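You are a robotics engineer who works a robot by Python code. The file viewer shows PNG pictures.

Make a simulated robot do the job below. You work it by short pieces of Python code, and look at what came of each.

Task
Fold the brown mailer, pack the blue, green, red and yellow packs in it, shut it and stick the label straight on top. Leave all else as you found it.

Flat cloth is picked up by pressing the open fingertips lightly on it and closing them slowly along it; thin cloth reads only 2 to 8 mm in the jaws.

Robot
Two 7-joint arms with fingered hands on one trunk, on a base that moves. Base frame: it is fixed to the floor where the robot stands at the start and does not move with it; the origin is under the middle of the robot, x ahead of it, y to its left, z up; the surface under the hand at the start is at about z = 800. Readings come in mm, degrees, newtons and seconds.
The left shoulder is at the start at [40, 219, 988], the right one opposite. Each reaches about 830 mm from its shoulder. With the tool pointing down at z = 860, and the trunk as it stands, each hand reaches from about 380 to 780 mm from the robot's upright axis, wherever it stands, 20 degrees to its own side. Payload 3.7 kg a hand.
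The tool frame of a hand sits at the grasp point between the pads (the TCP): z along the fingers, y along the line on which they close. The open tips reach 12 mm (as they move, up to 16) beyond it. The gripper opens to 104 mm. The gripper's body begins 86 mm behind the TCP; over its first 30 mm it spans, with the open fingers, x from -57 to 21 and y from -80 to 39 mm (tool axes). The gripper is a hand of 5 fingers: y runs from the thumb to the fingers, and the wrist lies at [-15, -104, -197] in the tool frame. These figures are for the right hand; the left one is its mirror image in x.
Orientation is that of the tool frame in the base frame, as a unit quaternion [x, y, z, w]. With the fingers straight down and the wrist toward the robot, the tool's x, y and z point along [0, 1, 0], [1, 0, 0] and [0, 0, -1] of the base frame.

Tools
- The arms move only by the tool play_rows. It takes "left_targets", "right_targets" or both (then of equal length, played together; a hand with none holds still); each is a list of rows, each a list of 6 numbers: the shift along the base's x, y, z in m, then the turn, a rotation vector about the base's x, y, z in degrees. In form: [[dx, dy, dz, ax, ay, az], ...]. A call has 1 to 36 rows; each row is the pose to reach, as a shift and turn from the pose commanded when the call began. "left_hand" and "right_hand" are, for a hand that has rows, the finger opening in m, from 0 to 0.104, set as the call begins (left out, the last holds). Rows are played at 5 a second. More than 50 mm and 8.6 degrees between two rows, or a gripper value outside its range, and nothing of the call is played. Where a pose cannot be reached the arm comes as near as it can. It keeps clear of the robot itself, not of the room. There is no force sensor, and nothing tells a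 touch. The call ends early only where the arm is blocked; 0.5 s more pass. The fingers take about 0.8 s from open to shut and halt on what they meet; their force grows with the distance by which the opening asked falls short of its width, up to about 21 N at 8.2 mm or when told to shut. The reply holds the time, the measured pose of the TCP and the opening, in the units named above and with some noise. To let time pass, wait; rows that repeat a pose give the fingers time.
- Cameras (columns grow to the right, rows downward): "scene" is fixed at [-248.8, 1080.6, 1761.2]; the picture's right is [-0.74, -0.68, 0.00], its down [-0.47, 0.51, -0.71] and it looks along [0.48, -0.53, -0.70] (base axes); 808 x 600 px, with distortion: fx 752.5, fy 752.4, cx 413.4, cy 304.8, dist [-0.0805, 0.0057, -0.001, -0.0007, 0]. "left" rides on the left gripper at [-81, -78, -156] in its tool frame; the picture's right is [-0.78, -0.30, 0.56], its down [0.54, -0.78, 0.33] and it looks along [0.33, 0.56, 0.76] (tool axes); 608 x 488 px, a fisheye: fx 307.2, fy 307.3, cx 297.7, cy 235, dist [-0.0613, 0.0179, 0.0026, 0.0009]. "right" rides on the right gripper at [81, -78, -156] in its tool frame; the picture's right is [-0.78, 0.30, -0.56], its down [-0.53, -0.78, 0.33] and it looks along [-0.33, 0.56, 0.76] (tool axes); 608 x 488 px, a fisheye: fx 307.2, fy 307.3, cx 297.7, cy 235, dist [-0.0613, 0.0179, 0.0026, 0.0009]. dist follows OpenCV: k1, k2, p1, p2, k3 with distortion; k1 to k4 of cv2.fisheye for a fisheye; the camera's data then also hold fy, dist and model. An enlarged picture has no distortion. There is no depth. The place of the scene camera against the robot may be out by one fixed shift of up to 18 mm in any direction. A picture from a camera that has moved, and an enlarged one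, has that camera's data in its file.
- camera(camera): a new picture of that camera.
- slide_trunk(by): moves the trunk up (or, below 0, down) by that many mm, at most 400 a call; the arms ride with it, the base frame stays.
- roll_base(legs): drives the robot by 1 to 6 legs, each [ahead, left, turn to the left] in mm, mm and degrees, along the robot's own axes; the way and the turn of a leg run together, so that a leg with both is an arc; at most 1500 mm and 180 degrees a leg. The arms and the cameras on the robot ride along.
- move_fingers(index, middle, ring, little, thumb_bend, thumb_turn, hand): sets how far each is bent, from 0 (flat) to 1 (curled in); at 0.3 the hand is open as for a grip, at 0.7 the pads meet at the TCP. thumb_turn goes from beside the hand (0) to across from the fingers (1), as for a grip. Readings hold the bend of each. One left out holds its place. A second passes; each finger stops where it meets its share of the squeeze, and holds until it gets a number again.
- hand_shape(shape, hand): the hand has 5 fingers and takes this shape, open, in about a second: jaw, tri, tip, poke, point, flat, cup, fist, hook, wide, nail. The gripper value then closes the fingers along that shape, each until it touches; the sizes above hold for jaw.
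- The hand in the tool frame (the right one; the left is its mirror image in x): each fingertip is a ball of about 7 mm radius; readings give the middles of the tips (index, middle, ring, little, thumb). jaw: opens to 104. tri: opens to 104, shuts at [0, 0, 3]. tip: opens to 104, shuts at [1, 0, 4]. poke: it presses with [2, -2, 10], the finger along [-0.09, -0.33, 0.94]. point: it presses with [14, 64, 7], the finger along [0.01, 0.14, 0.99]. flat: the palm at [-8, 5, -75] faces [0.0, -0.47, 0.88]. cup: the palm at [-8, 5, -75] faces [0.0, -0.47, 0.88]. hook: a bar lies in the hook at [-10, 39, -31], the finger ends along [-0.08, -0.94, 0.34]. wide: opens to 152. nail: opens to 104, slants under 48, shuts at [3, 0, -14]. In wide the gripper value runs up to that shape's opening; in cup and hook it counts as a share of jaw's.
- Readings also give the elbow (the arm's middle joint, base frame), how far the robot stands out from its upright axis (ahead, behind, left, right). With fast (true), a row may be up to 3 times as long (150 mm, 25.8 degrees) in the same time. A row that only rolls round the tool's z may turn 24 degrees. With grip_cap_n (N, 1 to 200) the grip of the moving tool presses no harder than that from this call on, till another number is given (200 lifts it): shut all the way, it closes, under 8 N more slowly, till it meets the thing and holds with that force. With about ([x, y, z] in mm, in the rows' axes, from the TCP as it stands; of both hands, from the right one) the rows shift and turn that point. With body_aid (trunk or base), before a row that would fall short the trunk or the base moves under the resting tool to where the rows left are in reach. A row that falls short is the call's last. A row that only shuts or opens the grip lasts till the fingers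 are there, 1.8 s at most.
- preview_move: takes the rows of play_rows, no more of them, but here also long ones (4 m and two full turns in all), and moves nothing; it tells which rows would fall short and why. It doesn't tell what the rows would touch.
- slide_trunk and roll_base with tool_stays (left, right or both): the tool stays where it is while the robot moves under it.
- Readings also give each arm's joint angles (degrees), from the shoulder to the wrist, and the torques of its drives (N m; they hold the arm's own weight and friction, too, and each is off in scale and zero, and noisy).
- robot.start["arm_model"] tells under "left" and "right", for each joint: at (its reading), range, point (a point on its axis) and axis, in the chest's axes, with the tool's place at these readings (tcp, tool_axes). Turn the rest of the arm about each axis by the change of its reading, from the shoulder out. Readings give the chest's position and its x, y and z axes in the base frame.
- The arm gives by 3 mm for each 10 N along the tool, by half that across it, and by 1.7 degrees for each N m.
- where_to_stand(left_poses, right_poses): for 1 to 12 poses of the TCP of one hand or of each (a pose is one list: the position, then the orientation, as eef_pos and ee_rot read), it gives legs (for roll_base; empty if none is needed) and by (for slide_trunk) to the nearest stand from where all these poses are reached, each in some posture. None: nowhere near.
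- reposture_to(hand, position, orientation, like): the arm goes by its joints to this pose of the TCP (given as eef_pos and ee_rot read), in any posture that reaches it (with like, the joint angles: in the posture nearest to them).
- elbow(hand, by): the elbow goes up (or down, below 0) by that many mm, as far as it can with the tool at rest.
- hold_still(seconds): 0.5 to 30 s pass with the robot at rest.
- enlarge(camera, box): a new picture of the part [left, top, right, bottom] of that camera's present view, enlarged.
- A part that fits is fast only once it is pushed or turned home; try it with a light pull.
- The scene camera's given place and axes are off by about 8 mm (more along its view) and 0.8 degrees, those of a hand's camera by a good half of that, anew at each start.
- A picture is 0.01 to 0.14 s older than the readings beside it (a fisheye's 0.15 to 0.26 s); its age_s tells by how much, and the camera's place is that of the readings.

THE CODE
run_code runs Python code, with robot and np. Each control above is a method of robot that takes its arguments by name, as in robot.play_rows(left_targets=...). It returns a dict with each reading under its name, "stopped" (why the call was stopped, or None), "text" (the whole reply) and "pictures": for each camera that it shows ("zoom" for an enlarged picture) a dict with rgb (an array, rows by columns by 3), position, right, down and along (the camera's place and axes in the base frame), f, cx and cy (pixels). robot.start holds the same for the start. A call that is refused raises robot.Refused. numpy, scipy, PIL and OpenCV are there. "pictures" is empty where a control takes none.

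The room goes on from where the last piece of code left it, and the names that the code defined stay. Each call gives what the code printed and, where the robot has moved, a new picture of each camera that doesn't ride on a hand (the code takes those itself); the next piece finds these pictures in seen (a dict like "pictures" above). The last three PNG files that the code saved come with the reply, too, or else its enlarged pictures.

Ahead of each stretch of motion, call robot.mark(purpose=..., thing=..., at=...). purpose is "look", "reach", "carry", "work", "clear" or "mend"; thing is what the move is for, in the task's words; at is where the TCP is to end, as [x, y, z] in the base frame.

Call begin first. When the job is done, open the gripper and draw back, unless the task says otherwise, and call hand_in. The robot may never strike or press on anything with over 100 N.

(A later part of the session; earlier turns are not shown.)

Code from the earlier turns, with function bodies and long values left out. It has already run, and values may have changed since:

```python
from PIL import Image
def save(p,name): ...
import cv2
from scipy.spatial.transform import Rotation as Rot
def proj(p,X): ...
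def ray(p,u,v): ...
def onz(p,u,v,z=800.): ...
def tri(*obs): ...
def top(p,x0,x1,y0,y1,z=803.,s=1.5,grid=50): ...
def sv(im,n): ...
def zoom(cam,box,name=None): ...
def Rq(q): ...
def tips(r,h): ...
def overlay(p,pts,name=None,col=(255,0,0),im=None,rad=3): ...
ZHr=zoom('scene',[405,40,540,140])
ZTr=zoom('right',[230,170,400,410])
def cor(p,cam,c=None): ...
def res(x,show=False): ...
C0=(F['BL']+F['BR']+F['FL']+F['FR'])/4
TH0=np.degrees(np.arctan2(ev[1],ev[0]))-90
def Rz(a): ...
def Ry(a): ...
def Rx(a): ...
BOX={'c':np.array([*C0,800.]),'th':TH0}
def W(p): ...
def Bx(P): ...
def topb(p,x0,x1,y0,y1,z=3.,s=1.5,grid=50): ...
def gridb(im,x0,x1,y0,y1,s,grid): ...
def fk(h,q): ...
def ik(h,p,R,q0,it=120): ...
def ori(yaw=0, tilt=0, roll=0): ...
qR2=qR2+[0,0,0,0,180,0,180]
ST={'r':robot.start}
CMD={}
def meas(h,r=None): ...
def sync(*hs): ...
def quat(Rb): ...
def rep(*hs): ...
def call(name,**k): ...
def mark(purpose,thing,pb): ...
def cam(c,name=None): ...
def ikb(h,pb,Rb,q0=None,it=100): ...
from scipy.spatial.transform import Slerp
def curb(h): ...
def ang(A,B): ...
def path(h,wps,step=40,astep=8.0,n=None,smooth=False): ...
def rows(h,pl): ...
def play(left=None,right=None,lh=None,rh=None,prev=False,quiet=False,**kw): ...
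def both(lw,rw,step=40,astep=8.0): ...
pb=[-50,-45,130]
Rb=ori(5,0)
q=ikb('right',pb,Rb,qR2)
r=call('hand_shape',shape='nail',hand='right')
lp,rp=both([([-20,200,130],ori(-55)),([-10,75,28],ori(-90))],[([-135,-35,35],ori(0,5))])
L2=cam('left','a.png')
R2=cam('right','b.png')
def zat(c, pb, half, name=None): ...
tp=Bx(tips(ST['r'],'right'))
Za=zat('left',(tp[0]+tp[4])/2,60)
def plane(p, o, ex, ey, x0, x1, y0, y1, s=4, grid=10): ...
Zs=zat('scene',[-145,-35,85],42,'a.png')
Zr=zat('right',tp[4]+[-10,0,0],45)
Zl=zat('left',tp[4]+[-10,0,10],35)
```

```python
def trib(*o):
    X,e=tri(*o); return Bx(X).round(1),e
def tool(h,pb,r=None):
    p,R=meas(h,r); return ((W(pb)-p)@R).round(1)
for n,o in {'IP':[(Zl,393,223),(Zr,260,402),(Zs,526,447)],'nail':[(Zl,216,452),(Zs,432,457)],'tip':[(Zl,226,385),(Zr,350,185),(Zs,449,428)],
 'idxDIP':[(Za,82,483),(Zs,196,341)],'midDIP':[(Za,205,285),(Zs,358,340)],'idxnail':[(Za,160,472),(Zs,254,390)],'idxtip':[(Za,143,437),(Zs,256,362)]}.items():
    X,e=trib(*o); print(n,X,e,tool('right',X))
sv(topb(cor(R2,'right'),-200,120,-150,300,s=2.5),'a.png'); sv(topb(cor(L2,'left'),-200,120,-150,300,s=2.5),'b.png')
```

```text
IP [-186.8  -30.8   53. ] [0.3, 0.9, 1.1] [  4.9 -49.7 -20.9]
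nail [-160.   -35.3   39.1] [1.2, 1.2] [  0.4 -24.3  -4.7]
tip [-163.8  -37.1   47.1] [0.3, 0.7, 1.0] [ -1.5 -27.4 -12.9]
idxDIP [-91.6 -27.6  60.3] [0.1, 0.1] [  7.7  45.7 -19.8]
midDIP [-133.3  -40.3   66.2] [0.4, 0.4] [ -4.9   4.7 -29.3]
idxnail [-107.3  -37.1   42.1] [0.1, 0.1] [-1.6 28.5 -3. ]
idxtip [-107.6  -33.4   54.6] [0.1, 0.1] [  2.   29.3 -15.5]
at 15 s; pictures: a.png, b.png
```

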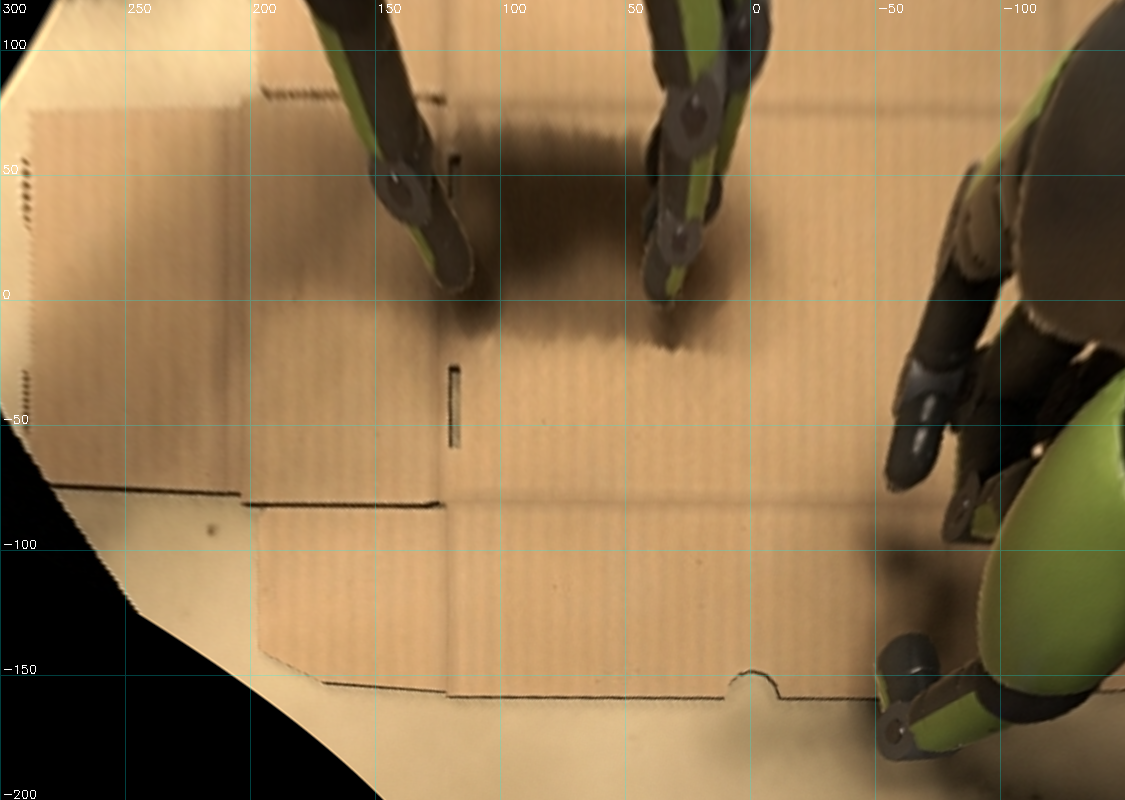

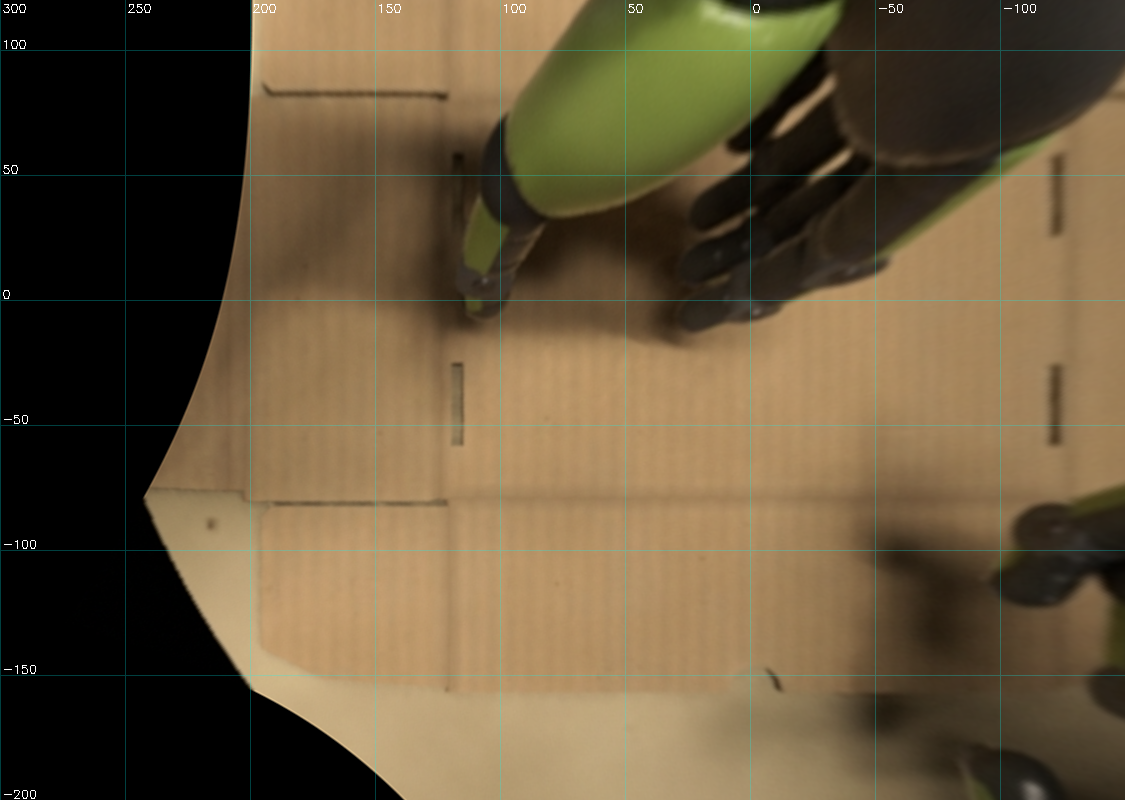

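```python
THB={'right':np.array([1,-28.6,-15.8]),'left':np.array([-1,-28.6,-15.8])}
def at(pt,R,off): return (np.array(pt,float)-R@np.array(off,float),R)
mark('reach','brown mailer front wall',[-139,-35,-4])
R8=ori(0,8)
play([([-10,75,18],ori(-90)),([-10,75,13],ori(-90)),([-10,75,11],ori(-90)),([-10,75,11],ori(-90))],
     [at([-169,-35,30],R8,THB['right']),at([-170,-35,16],R8,THB['right']),at([-170,-35,9],R8,THB['right']),at([-170,-35,6],R8,THB['right'])])
tp=Bx(tips(ST['r'],'right'))
Zl=zat('left',tp[4],35,'a.png'); Zs=zat('scene',tp[4]+[10,0,10],25,'b.png')
```

```text
t 16.2 stopped None
left [-10.8  73.7  14.8]  err [-0.8 -1.3  3.8] [-0.3 -0.4 -0. ] w 59.5 jaw bend [0.47, 0.47, 0.47, 0.47, 0.48, 1.0]
   tips [[-16.3, 36.4, 11.5], [0.2, 36.7, 11.1], [16.6, 35.5, 14.9], [31.9, 34.3, 27.6], [-11.0, 112.0, 11.9]]
   q [47.4, 28.3, -47.7, 91.5, 78.8, -79.4, -46.0] tau [12.69, 1.62, 4.23, 3.36, 0.21, 0.16, -0.04] elbow [-217.  360.  145.]
right [-139.9  -37.6   -2.9]  err [-0.4 -1.6  2.8] [-0.  -0.3  0.3] w 43.0 nail bend [0.63, 0.93, 0.95, 0.96, 0.42, 1.0]
   tips [[-114.6, -37.2, 15.6], [-149.9, -46.3, 43.4], [-155.1, -63.1, 51.3], [-156.7, -74.6, 57.1], [-169.9, -35.9, 9.4]]
   q [75.4, 19.7, -115.7, 134.5, 19.7, -103.4, 120.5] tau [11.13, 0.44, 3.09, 1.51, -0.29, -0.2, -0.2] elbow [-136. -304.  243.]
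at 16 s; pictures: scene, a.png, b.png
```

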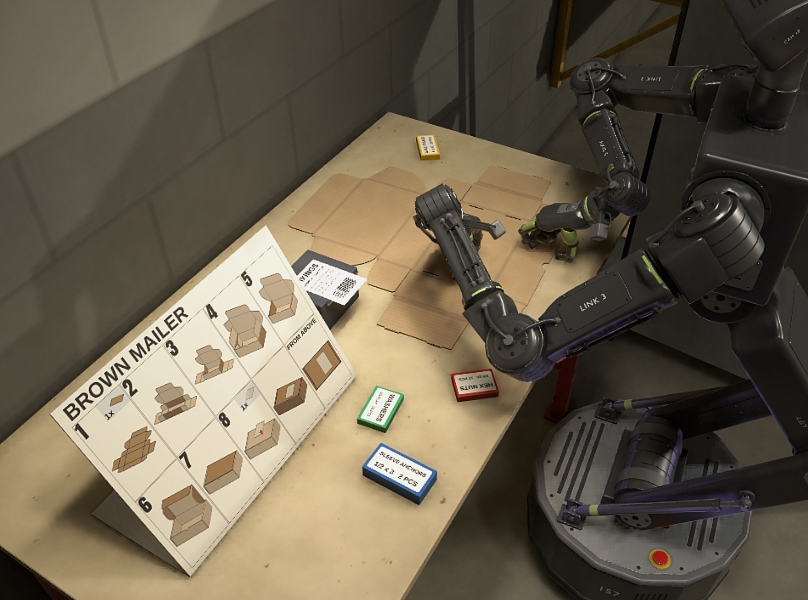

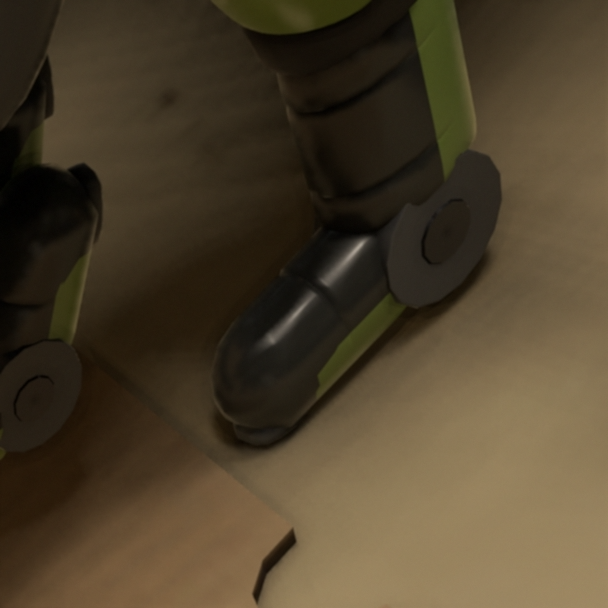

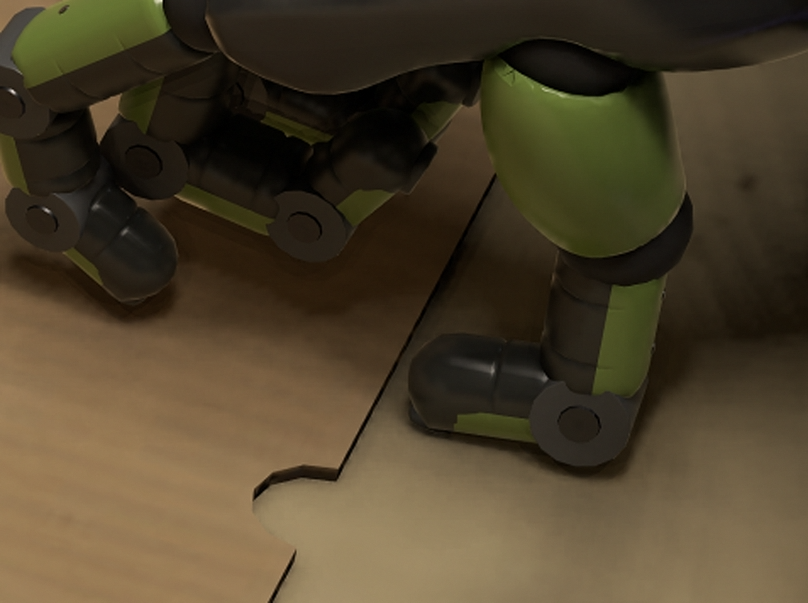

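```python
mark('work','brown mailer front wall',[-122,-35,0])
play(right=[at(p,R8,THB['right']) for p in [[-168,-35,4.5],[-164,-35,4.5],[-160,-35,4.5],[-157,-35,5],[-154,-35,8],[-152,-35,12]]])
tp=Bx(tips(ST['r'],'right')); rep('left')
Zl=zat('left',tp[4],45,'a.png'); Zs=zat('scene',tp[4]+[10,0,10],25,'b.png')
```

```text
t 17.8 stopped None
right [-123.3  -37.4    0.8]  err [-1.8 -1.4  0.5] [-0.1 -0.   0.2] w 42.8 nail bend [0.63, 0.93, 0.95, 0.96, 0.4, 1.0]
   tips [[-97.9, -37.1, 19.2], [-133.1, -46.1, 47.2], [-138.3, -62.9, 55.1], [-139.9, -74.4, 60.9], [-155.7, -36.8, 11.3]]
   q [77.6, 20.9, -114.9, 132.8, 21.5, -100.0, 118.8] tau [13.03, -0.37, 4.33, 0.5, -1.24, -0.65, 0.14] elbow [-137. -310.  254.]
t 17.8 stopped None
left [-10.3  73.9  14.8]  err [-0.3 -1.1  3.8] [-0.1 -0.2 -0.1] w 61.1 jaw bend [0.47, 0.47, 0.47, 0.47, 0.46, 1.0]
   tips [[-15.8, 36.6, 11.4], [0.7, 36.9, 10.9], [17.1, 35.6, 14.7], [32.4, 34.3, 27.4], [-9.4, 113.2, 11.6]]
   q [47.5, 28.3, -47.7, 91.3, 78.8, -79.5, -46.0] tau [11.8, 1.61, 3.72, 3.26, 0.32, 0.01, 0.05] elbow [-216.  360.  145.]
at 18 s; pictures: scene, a.png, b.png
```

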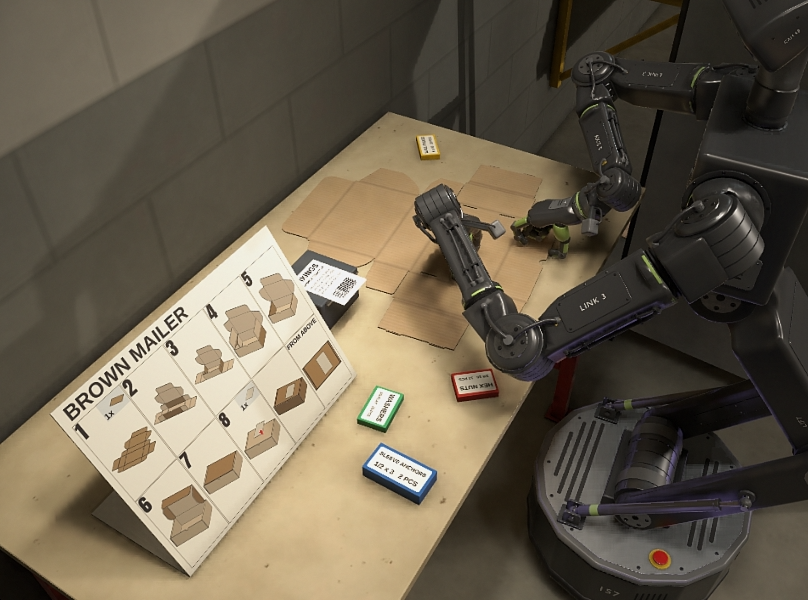

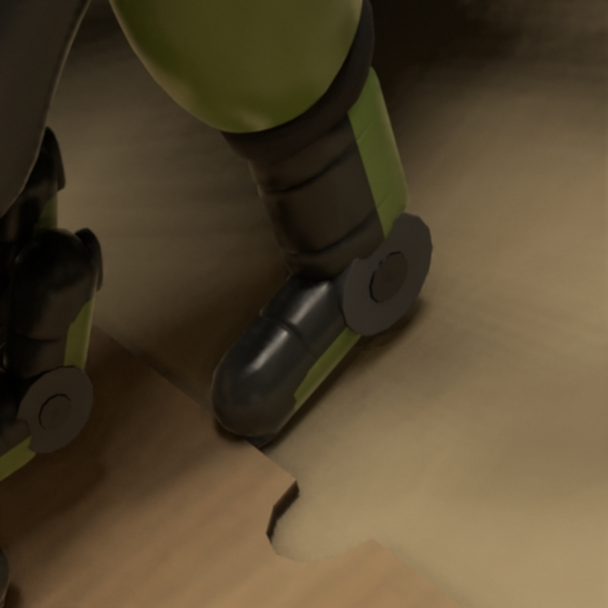

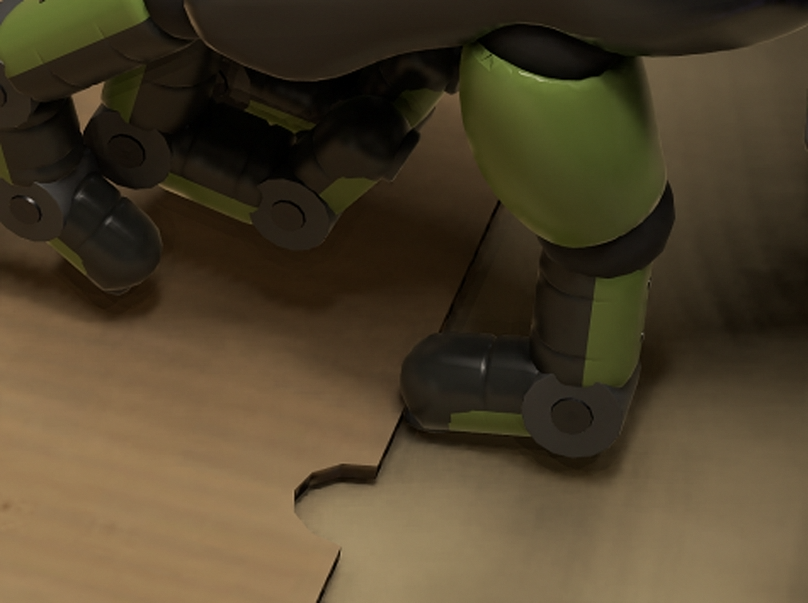

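```python
L3=cam('left'); R3=cam('right')
sv(np.hstack([topb(cor(R3,'right'),-200,120,-150,300,z=4,s=2),topb(cor(L3,'left'),-200,120,-150,300,z=4,s=2)]),'a.png')
Zr=zat('right',tp[4]+[5,10,0],40); Zl=zat('left',tp[4]+[5,0,-5],22)
gam=lambda im,g=0.6:(255*(im/255.)**g).astype(np.uint8)
sv(np.hstack([gam(Zl['rgb']),gam(Zr['rgb'])]),'b.png')
Zs=zoom('scene',[270,140,600,365]); sv(topb(cor(Zs,'scene'),-200,420,-330,330,z=4,s=1.6),'c.png')
```

```text
at 18 s; pictures: a.png, b.png, c.png
```

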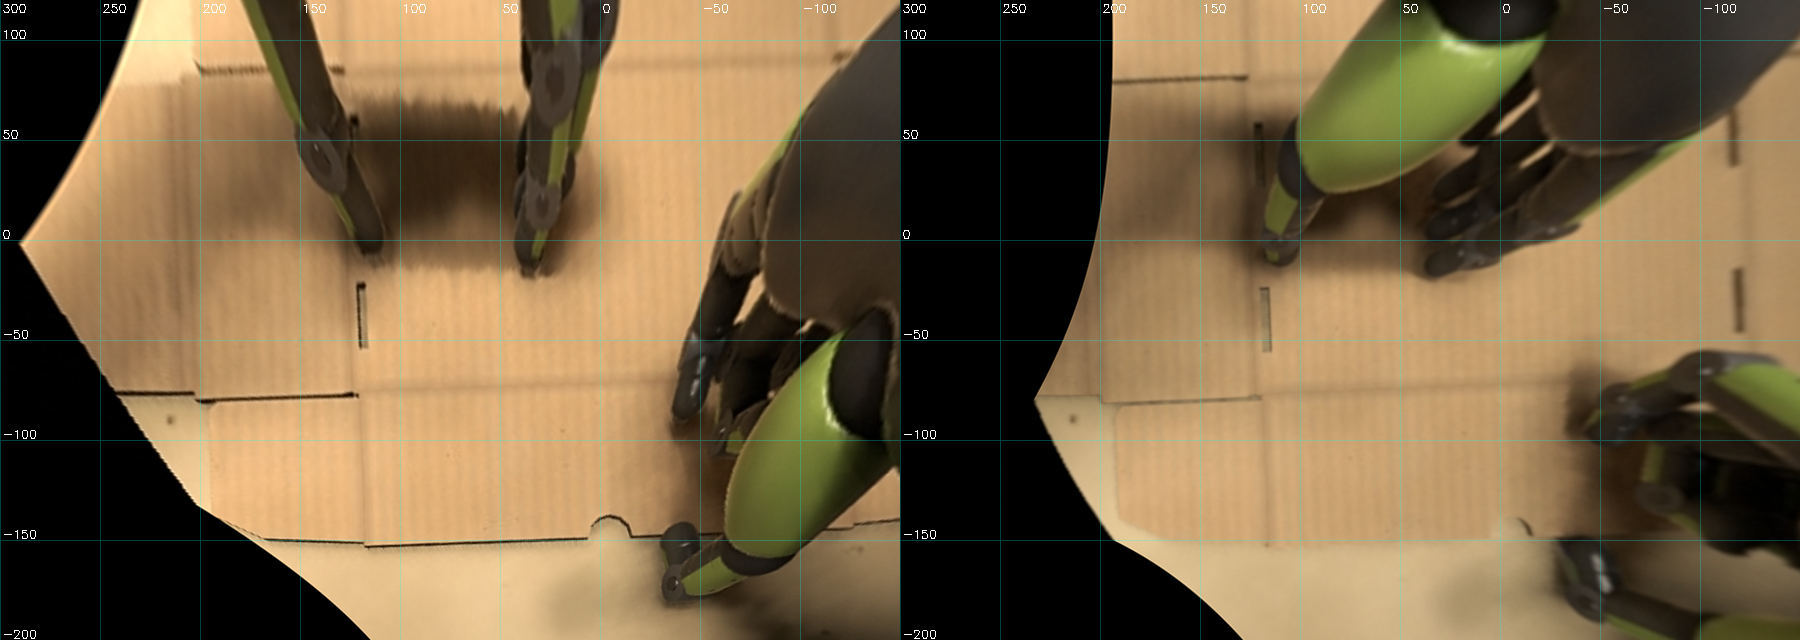

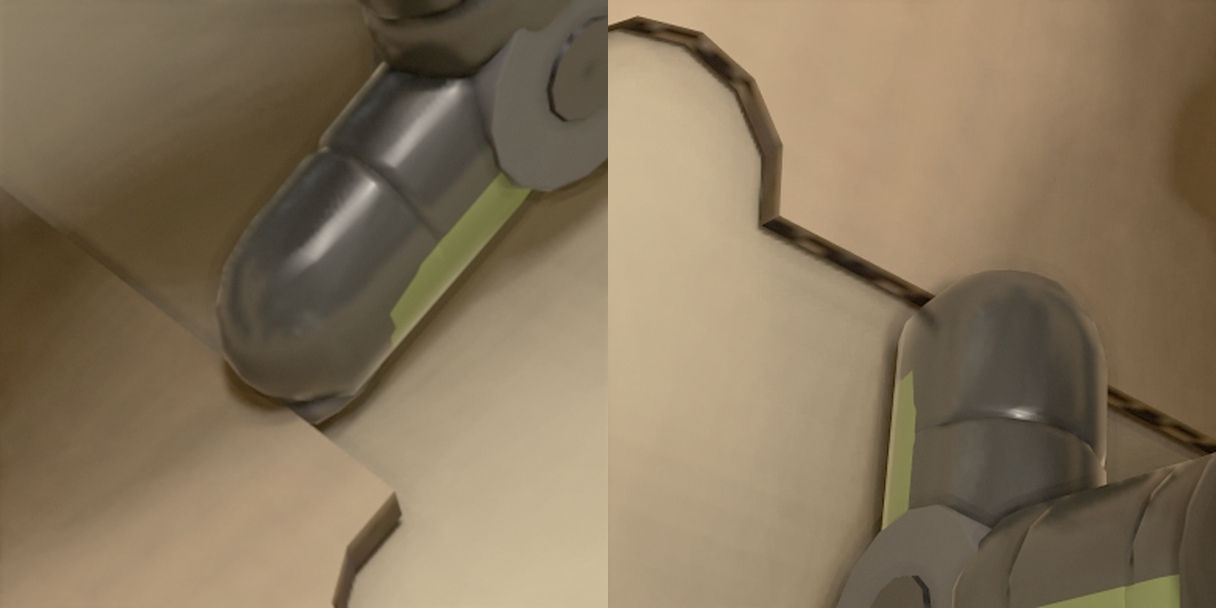

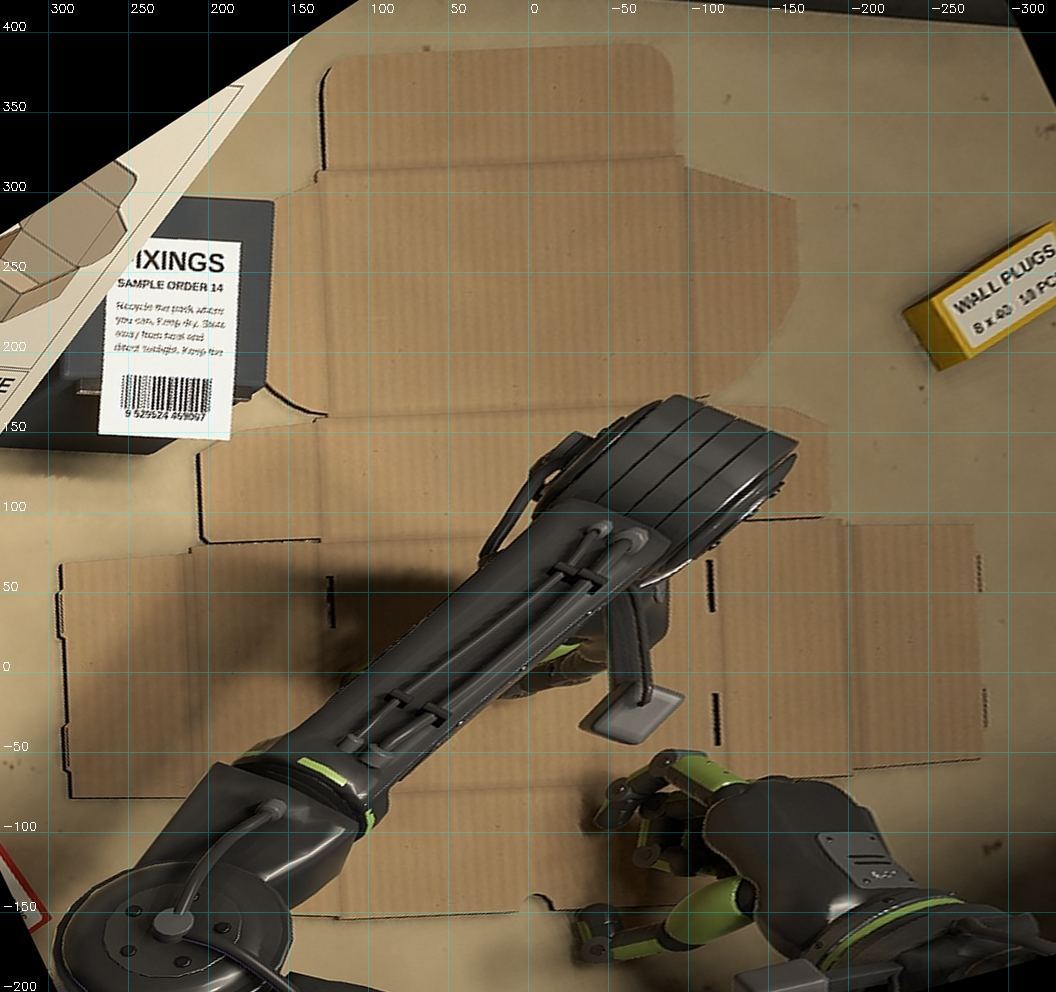

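```python
def shift_box(du,dv,dth):
    BOX['c']=W([du,dv,0]); BOX['th']+=dth; print(BOX)
shift_box(7.2,3.0,2.35)
p,R=curb('right'); t0=p+R@THB['right']; print(t0, Bx(tips(ST['r'],'right'))[4])
tm=Bx(tips(ST['r'],'right'))[4]
# the edge sits at a fixed offset from the thumb's middle
def edge(a,r): return np.array([-79.5-r*np.cos(np.radians(a)),0,2.5+r*np.sin(np.radians(a))])
off=tm-edge(1.5,77.5); print(off)
R8=ori(0,8)
pl=[at(edge(a,75.3)+off+[0,1,0],R8,THB['right']) for a in (5,9,14,20,26,32,38,45)]
mark('work','brown mailer front wall',pl[-1][0])
play(right=pl)
tp=Bx(tips(ST['r'],'right'))
L3=cam('left','a.png'); Zs=zat('scene',tp[4]+[10,0,10],45,'b.png')
```

```text
{'c': array([457.88427553, 115.70775345, 800.        ]), 'th': np.float64(19.490429002773247)}
[-160.62425377  -31.44024653   12.        ] [-164.37613666  -33.04008219   11.28096776]
[ -7.40269397 -33.04008219   6.75225427]
t 19.9 stopped None
right [-111.5  -34.2   52.3]  err [-1.8 -1.1  1.5] [-0.2 -0.1 -0.1] w 42.3 nail bend [0.63, 0.93, 0.95, 0.96, 0.42, 1.0]
   tips [[-86.1, -34.0, 70.8], [-121.4, -42.7, 98.7], [-126.7, -59.5, 106.6], [-128.4, -71.0, 112.4], [-141.6, -33.1, 63.5]]
   q [84.4, 23.8, -108.2, 134.8, 30.2, -97.6, 112.9] tau [12.7, 0.24, 3.87, 1.26, -0.76, -0.25, -0.06] elbow [-154. -322.  296.]
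at 20 s; pictures: scene, a.png, b.png
```

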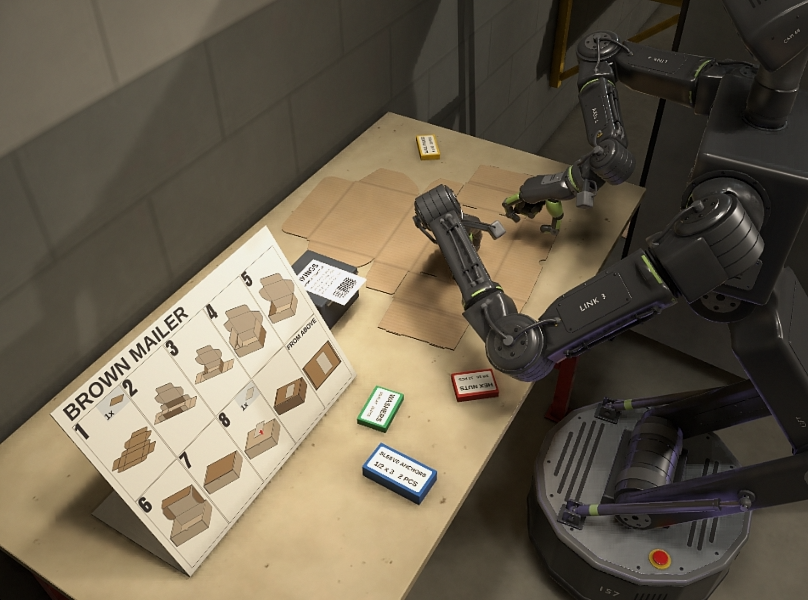

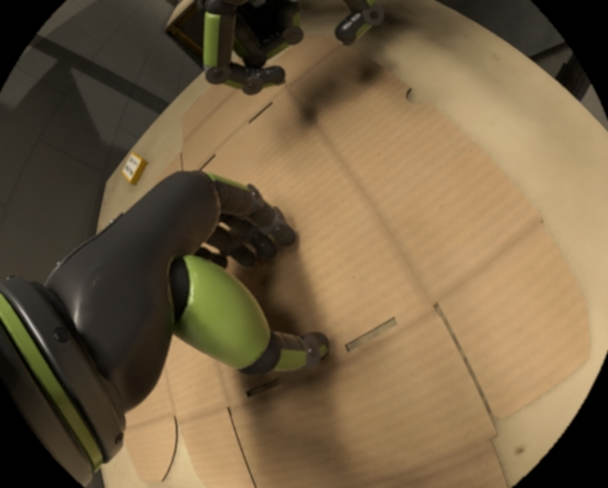

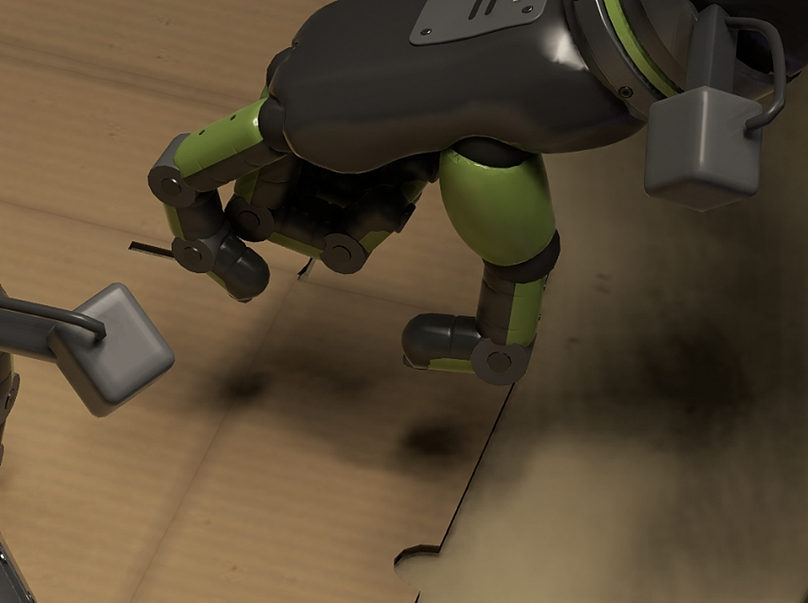

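```python
old=np.array(Image.open('c.png')); keep=dict(BOX)
BOX.update(c=np.array([*C0,800.]),th=TH0)
Zs=zoom('scene',[270,140,600,365]); new=topb(cor(Zs,'scene'),-200,420,-330,330,z=4,s=1.6)
BOX.update(keep)
sv(cv2.resize(np.vstack([old[770:950,300:600],new[770:950,300:600]]),None,fx=3,fy=3,interpolation=cv2.INTER_CUBIC),'a.png')
for c in (420,450,480):
    print(old[900:930,c-5:c+5].mean((1,2)).argmin(),new[900:930,c-5:c+5].mean((1,2)).argmin())
Zn=zat('left',tp[4]+[4,0,-5],16); Zn2=zat('scene',tp[4],14)
sv(gam(Zn['rgb'],0.5),'b.png')
Zi=zat('right',tp[0],25); sv(gam(Zi['rgb'],0.5),'c.png')
```

```text
16 16
15 14
13 13
at 20 s; pictures: a.png, b.png, c.png
```

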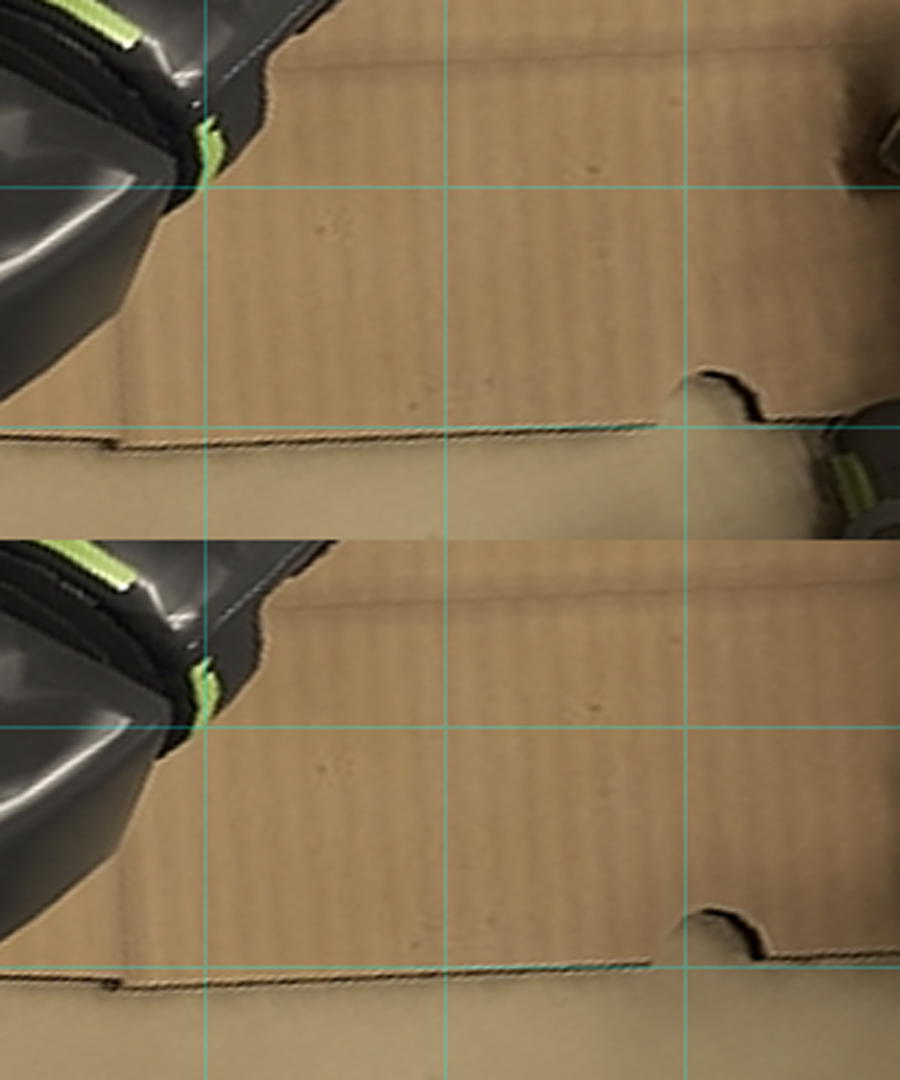

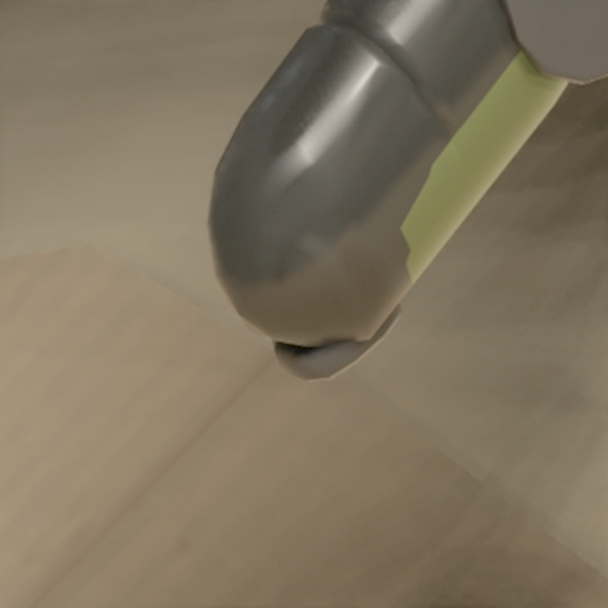

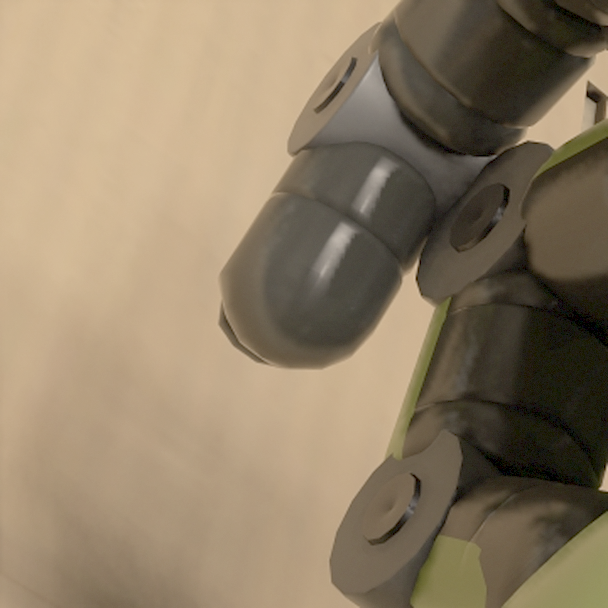

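```python
def force(h,q,dtau,pt_tool):
    pp,RR,pts,axs=fk(h,q); X=pp+RR@np.array(pt_tool)
    J=np.cross(axs,X-pts)/1000
    wgt=np.array([1/.45,1/.35,1/.25,1/.25,1/.08,1/.08,1/.05])
    f,res_,_,_=np.linalg.lstsq(J*wgt[:,None],np.array(dtau)*wgt,rcond=None)
    return f.round(1),(np.array(dtau)-J@f).round(2)
free=np.array([12.7,0.24,3.87,1.26,-0.76,-0.25,-0.06])
print('robot pushes with',force('right',[77.6,20.9,-114.9,132.8,21.5,-100.0,118.8],np.array([13.03,-0.37,4.33,0.5,-1.24,-0.65,0.14])-free,THB['right']))
print(force('left',[47.4,28.3,-47.7,91.5,78.8,-79.4,-46.0],np.array([12.69,1.62,4.23,3.36,0.21,0.16,-0.04])-np.array([15.99,1.41,5.81,3.78,0.52,0.51,0.09]),[0,0,10]))
print(force('left',[47.4,28.3,-47.7,91.5,78.8,-79.4,-46.0],np.array([11.8,1.61,3.72,3.26,0.32,0.01,0.05])-np.array([15.99,1.41,5.81,3.78,0.52,0.51,0.09]),[0,0,10]))
r=robot.camera(camera='scene'); print(r.keys())
```

```text
robot pushes with (array([2.6, 0.3, 0.9]), array([-0.74, -0.94, -0.22,  0.  ,  0.01, -0.17,  0.15]))
(array([-0.4, -0.7, -5.5]), array([-0.84,  0.03,  0.2 ,  0.49, -0.01, -0.02, -0.11]))
(array([-1.3, -0.9, -6.6]), array([-0.98,  0.18,  0.25,  0.4 , -0.01,  0.01, -0.05]))
dict_keys(['stopped', 'text', 'taken', 'pictures'])
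at 20 s; pictures: none, as the robot has not moved
```

```python
a=cor(ZTr,'right'); b=cor(ZHr,'scene')
for n,o in {'thIP':[(a,190,448),(b,504,466)],'thTip':[(a,166,487),(b,530,517)],'thnail':[(a,160,524),(b,550,522)],'iDIP':[(a,289,93),(b,258,386)],'iPIP':[(a,328,68),(b,275,332)],'iTip':[(a,284,108),(b,258,411)]}.items():
    X,e=trib(*o); print(n,e,tool('right',X,robot.start))
print(ikb('right',*at([-168,32,8],ori(0,4),[0.4,-59.6,2.8])), ikb('left',[45,32,10],ori(-90)))
```

```text
thIP [0.4, 0.4] [  8.6 -53.4 -18.1]
thTip [0.1, 0.1] [  0.7 -60.    2.5]
thnail [0.1, 0.1] [ -0.8 -67.5   2. ]
iDIP [0.3, 0.3] [11.9 53.5 -9.7]
iPIP [0.6, 0.6] [ 15.6  44.4 -36.1]
iTip [0.1, 0.1] [ 5.3 59.   4.6]
(array([  74.,   13., -102.,  121.,   29.,  -99.,  108.]), np.float64(0.0), np.float64(0.0), 16, array([-148., -264.,  237.])) (array([ 60.,  22., -62.,  72.,  86., -70., -50.]), np.float64(0.0), np.float64(0.0), 45, array([-163.,  326.,  188.]))
at 20 s; pictures: none, as the robot has not moved
```

```python
TJ={'right':np.array([0.4,-59.6,2.8]),'left':np.array([-0.4,-59.6,2.8])}
mark('mend','brown mailer front wall',[-110,32,20])
call('hand_shape',shape='jaw',hand='right')
R12=ori(0,12); pl0=curb('left')[0]
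lp=[(pl0+[0,0,12],ori(-91.5)),([15,55,28],ori(-90)),([42,34,26],ori(-90)),([45,32,18],ori(-90)),([45,32,13],ori(-90)),([45,32,9],ori(-90)),([45,32,7],ori(-90)),([45,32,7],ori(-90))]
rp=[at(p,ori(0,t),TJ['right']) for p,t in [([-170,-28,42],8),([-170,-15,40],10),([-170,5,36],12),([-170,25,30],12),([-170,32,20],12),([-169,32,12],12),([-168,32,8],12),([-168,32,6],12)]]
play(lp,rp,lh=104)
tp=Bx(tips(ST['r'],'right'))
Zl=zat('left',tp[4],35); Zr=zat('right',tp[4],35); sv(np.hstack([gam(Zl['rgb']),gam(Zr['rgb'])]),'a.png')
```

```text
t 22.8 stopped None
left [44.7 29.6 13.5]  err [-0.3 -2.4  6.5] [-1.  -0.3 -0.3] w 99.0 jaw bend [0.3, 0.31, 0.3, 0.32, 0.11, 0.97]
   tips [[38.4, -29.3, 11.0], [53.9, -28.7, 11.1], [72.3, -30.3, 14.6], [86.2, -26.5, 32.9], [45.1, 89.5, 11.6]]
   q [54.2, 17.5, -48.9, 72.6, 77.2, -77.8, -50.9] tau [13.48, 0.24, 3.07, 2.27, -0.52, 0.37, -0.03] elbow [-173.  307.  159.]
right [-110.3   30.8   23.3]  err [-0.1 -0.8  2.2] [-0.2  0.  -0. ] w 101.6 jaw bend [0.3, 0.3, 0.3, 0.3, 0.3, 0.97]
   tips [[-51.9, 37.0, 33.2], [-51.7, 19.3, 31.5], [-51.2, 3.3, 36.0], [-58.3, -11.8, 54.0], [-167.9, 30.4, 9.3]]
   q [79.8, 9.2, -111.0, 124.7, 25.5, -102.0, 118.0] tau [12.82, -0.26, 4.12, 1.18, -0.73, -0.41, -0.03] elbow [-139. -246.  265.]
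at 23 s; pictures: scene, a.png
```

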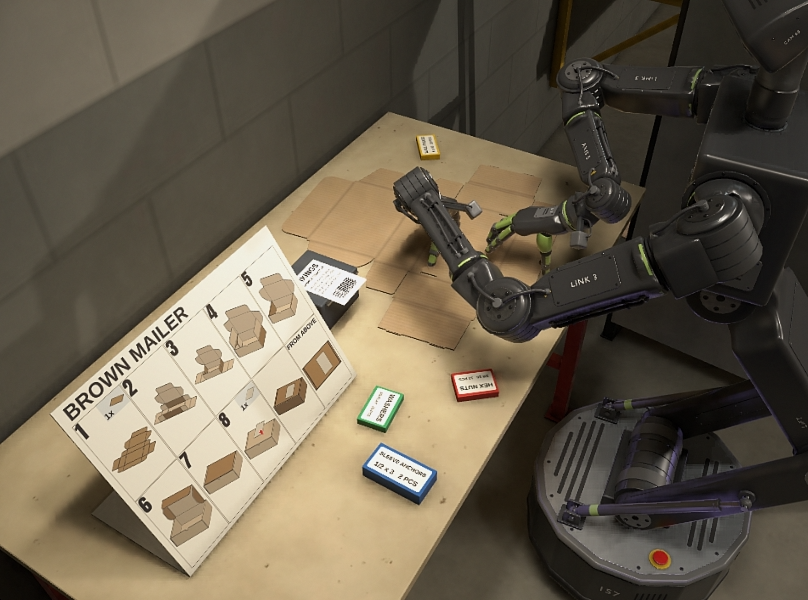

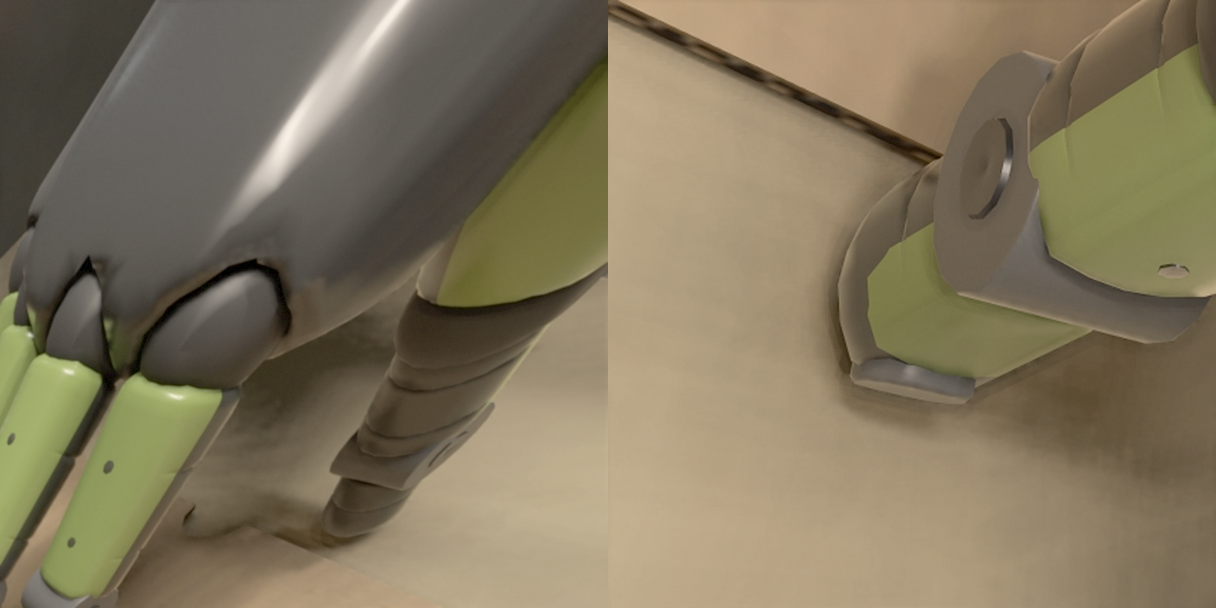

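```python
LOG=[]
_call=call
def call(name,**k):
    r=_call(name,**k); LOG.append({a:b for a,b in r.items() if a not in('pictures','text')}); return r
mark('work','brown mailer front wall',[-96,32,32])
rp=[at(p,R12,TJ['right']) for p in [[-165,32,5],[-161,32,5],[-157,32,5.5],[-154,32,6.5],[-153.5,32,9],[-153,32,12],[-152.5,32,16]]]
play([([45,32,4],ori(-90))],rp)
tp=Bx(tips(ST['r'],'right'))
Zl=zat('left',tp[4],35); Zr=zat('right',tp[4],45); sv(np.hstack([gam(Zl['rgb']),gam(Zr['rgb'])]),'a.png')
Zs=zat('scene',tp[4]+[10,0,10],35,'b.png')
```

```text
t 25.3 stopped None
left [44.3 30.6 13.7]  err [-0.7 -1.4  9.7] [-1.6 -0.4 -0.4] w 104.0 jaw bend [0.3, 0.3, 0.3, 0.32, 0.3, 0.97]
   tips [[37.8, -28.3, 11.8], [54.2, -28.8, 10.6], [71.7, -29.3, 15.5], [85.5, -25.4, 33.8], [44.8, 90.5, 11.1]]
   q [54.0, 17.6, -48.6, 72.6, 77.6, -77.6, -51.6] tau [12.02, -0.95, 1.12, 0.84, -1.06, 0.44, 0.07] elbow [-174.  307.  157.]
right [-94.7  31.4  31.8]  err [ 0.  -0.2  0.7] [-0.2  0.  -0. ] w 101.5 jaw bend [0.3, 0.3, 0.3, 0.3, 0.31, 0.97]
   tips [[-36.3, 37.6, 41.7], [-36.1, 19.9, 40.0], [-35.6, 3.9, 44.5], [-42.7, -11.2, 62.5], [-152.3, 31.1, 17.8]]
   q [81.0, 10.5, -109.2, 123.4, 26.8, -99.9, 115.5] tau [12.72, -0.22, 4.01, 0.92, -0.83, -0.45, 0.0] elbow [-137. -252.  273.]
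at 25 s; pictures: scene, a.png, b.png
```

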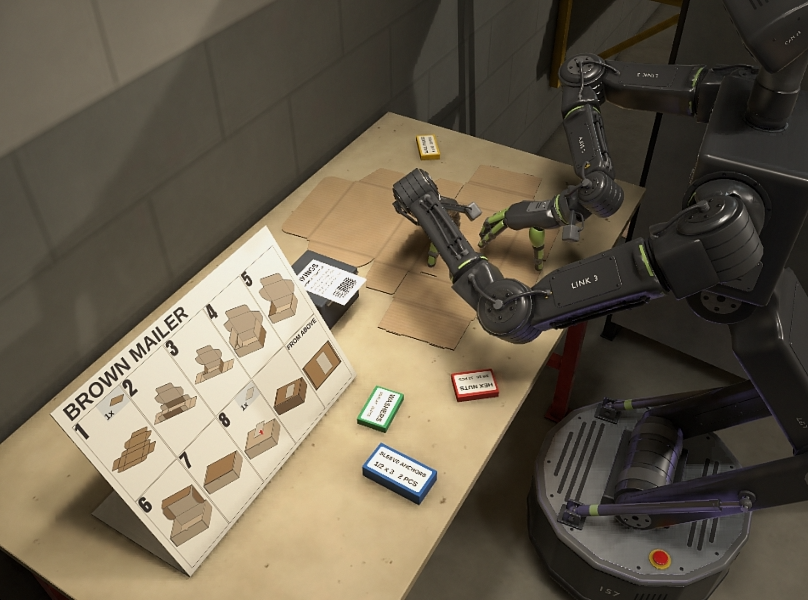

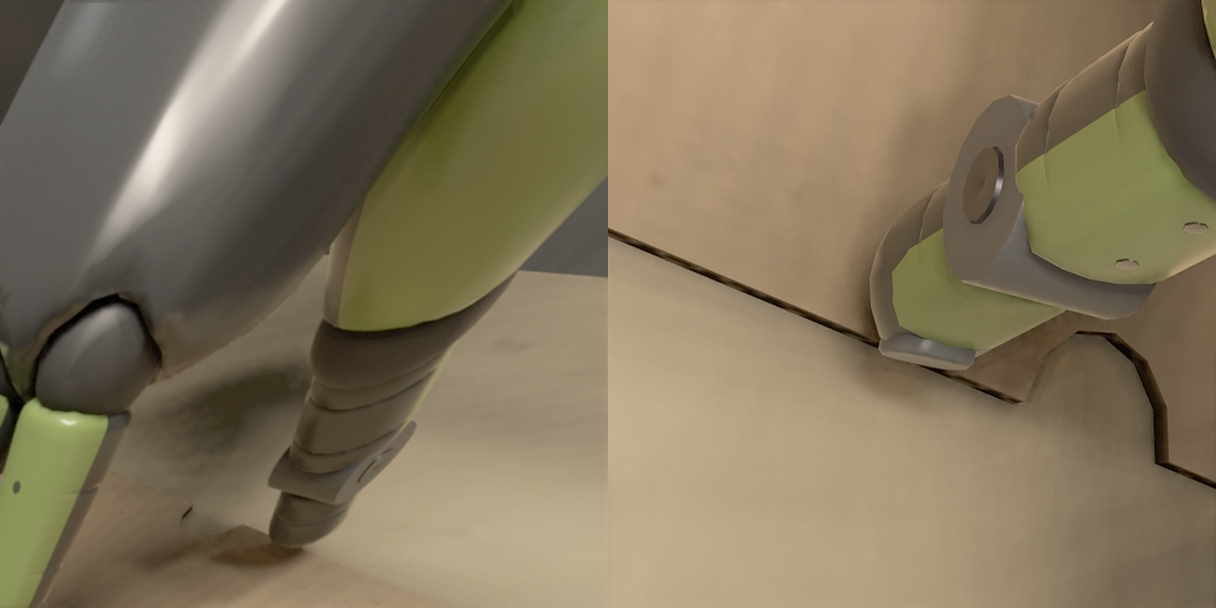

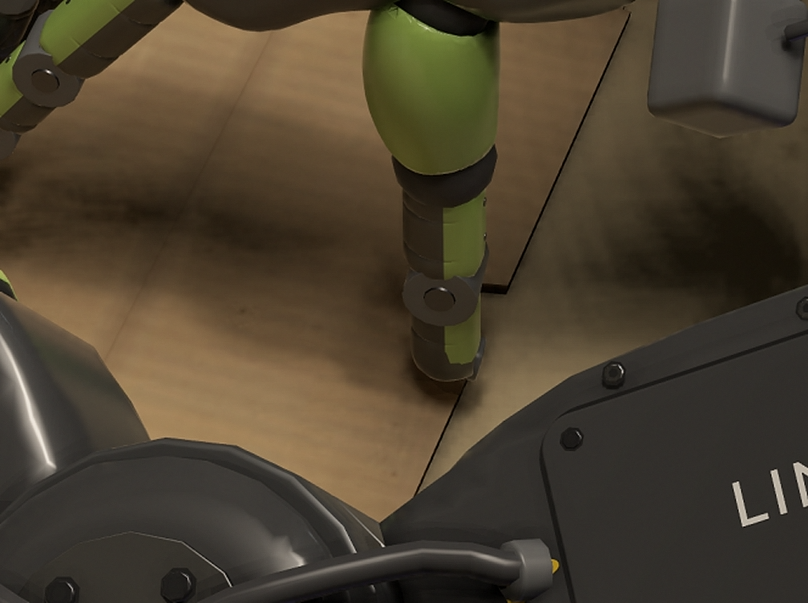

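```python
TJ={'right':np.array(ST['r']['right_fingertips'][4]),'left':np.array(ST['r']['right_fingertips'][4])*[-1,1,1]}; print(TJ)
mark('mend','brown mailer front wall',[-98,32,18])
rp=[at(p,R12,TJ['right']) for p in [[-163,32,15],[-168,32,9],[-167,32,4],[-165,32,2.5]]]
play(right=rp)
rp=[at(p,R12,TJ['right']) for p in [[-162,32,2.5],[-159,32,2.5],[-156.5,32,2.5],[-154,32,2.5]]]
play(right=rp)
tp=Bx(tips(ST['r'],'right'))
Zl=zat('left',tp[4],20); Zr=zat('right',tp[4],45); sv(np.hstack([gam(Zl['rgb']),gam(Zr['rgb'])]),'a.png')
Zs=zat('scene',tp[4]+[10,0,10],25,'b.png')
```

```text
{'right': array([ -0.3, -59.2,   1.7]), 'left': array([  0.3, -59.2,   1.7])}
t 26.5 stopped None
right [-107.5   32.    20.1]  err [-0.  -0.3  3.6] [-0.2  0.5  0. ] w 96.8 jaw bend [0.3, 0.3, 0.3, 0.3, 0.33, 0.97]
   tips [[-49.0, 38.3, 29.5], [-48.7, 20.6, 27.8], [-48.2, 4.6, 32.2], [-55.1, -10.6, 50.3], [-166.9, 32.2, 7.2]]
   q [79.3, 9.4, -111.1, 123.6, 25.2, -100.8, 117.5] tau [11.11, -0.13, 2.79, 1.09, -0.22, -0.08, -0.02] elbow [-135. -244.  266.]
t 27.8 stopped None
right [-99.8  32.1  19.2]  err [-3.3 -0.2  2.7] [-0.2  0.7  0.1] w 101.6 jaw bend [0.3, 0.3, 0.3, 0.3, 0.3, 0.97]
   tips [[-41.3, 38.5, 28.5], [-41.0, 20.8, 26.7], [-40.4, 4.8, 31.2], [-47.2, -10.4, 49.2], [-161.6, 32.2, 7.2]]
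   q [79.6, 10.1, -110.7, 122.3, 25.5, -98.9, 116.2] tau [12.93, 0.58, 3.05, -1.03, -0.97, -0.68, 0.0] elbow [-140. -250.  265.]
at 29 s; pictures: scene, a.png, b.png
```

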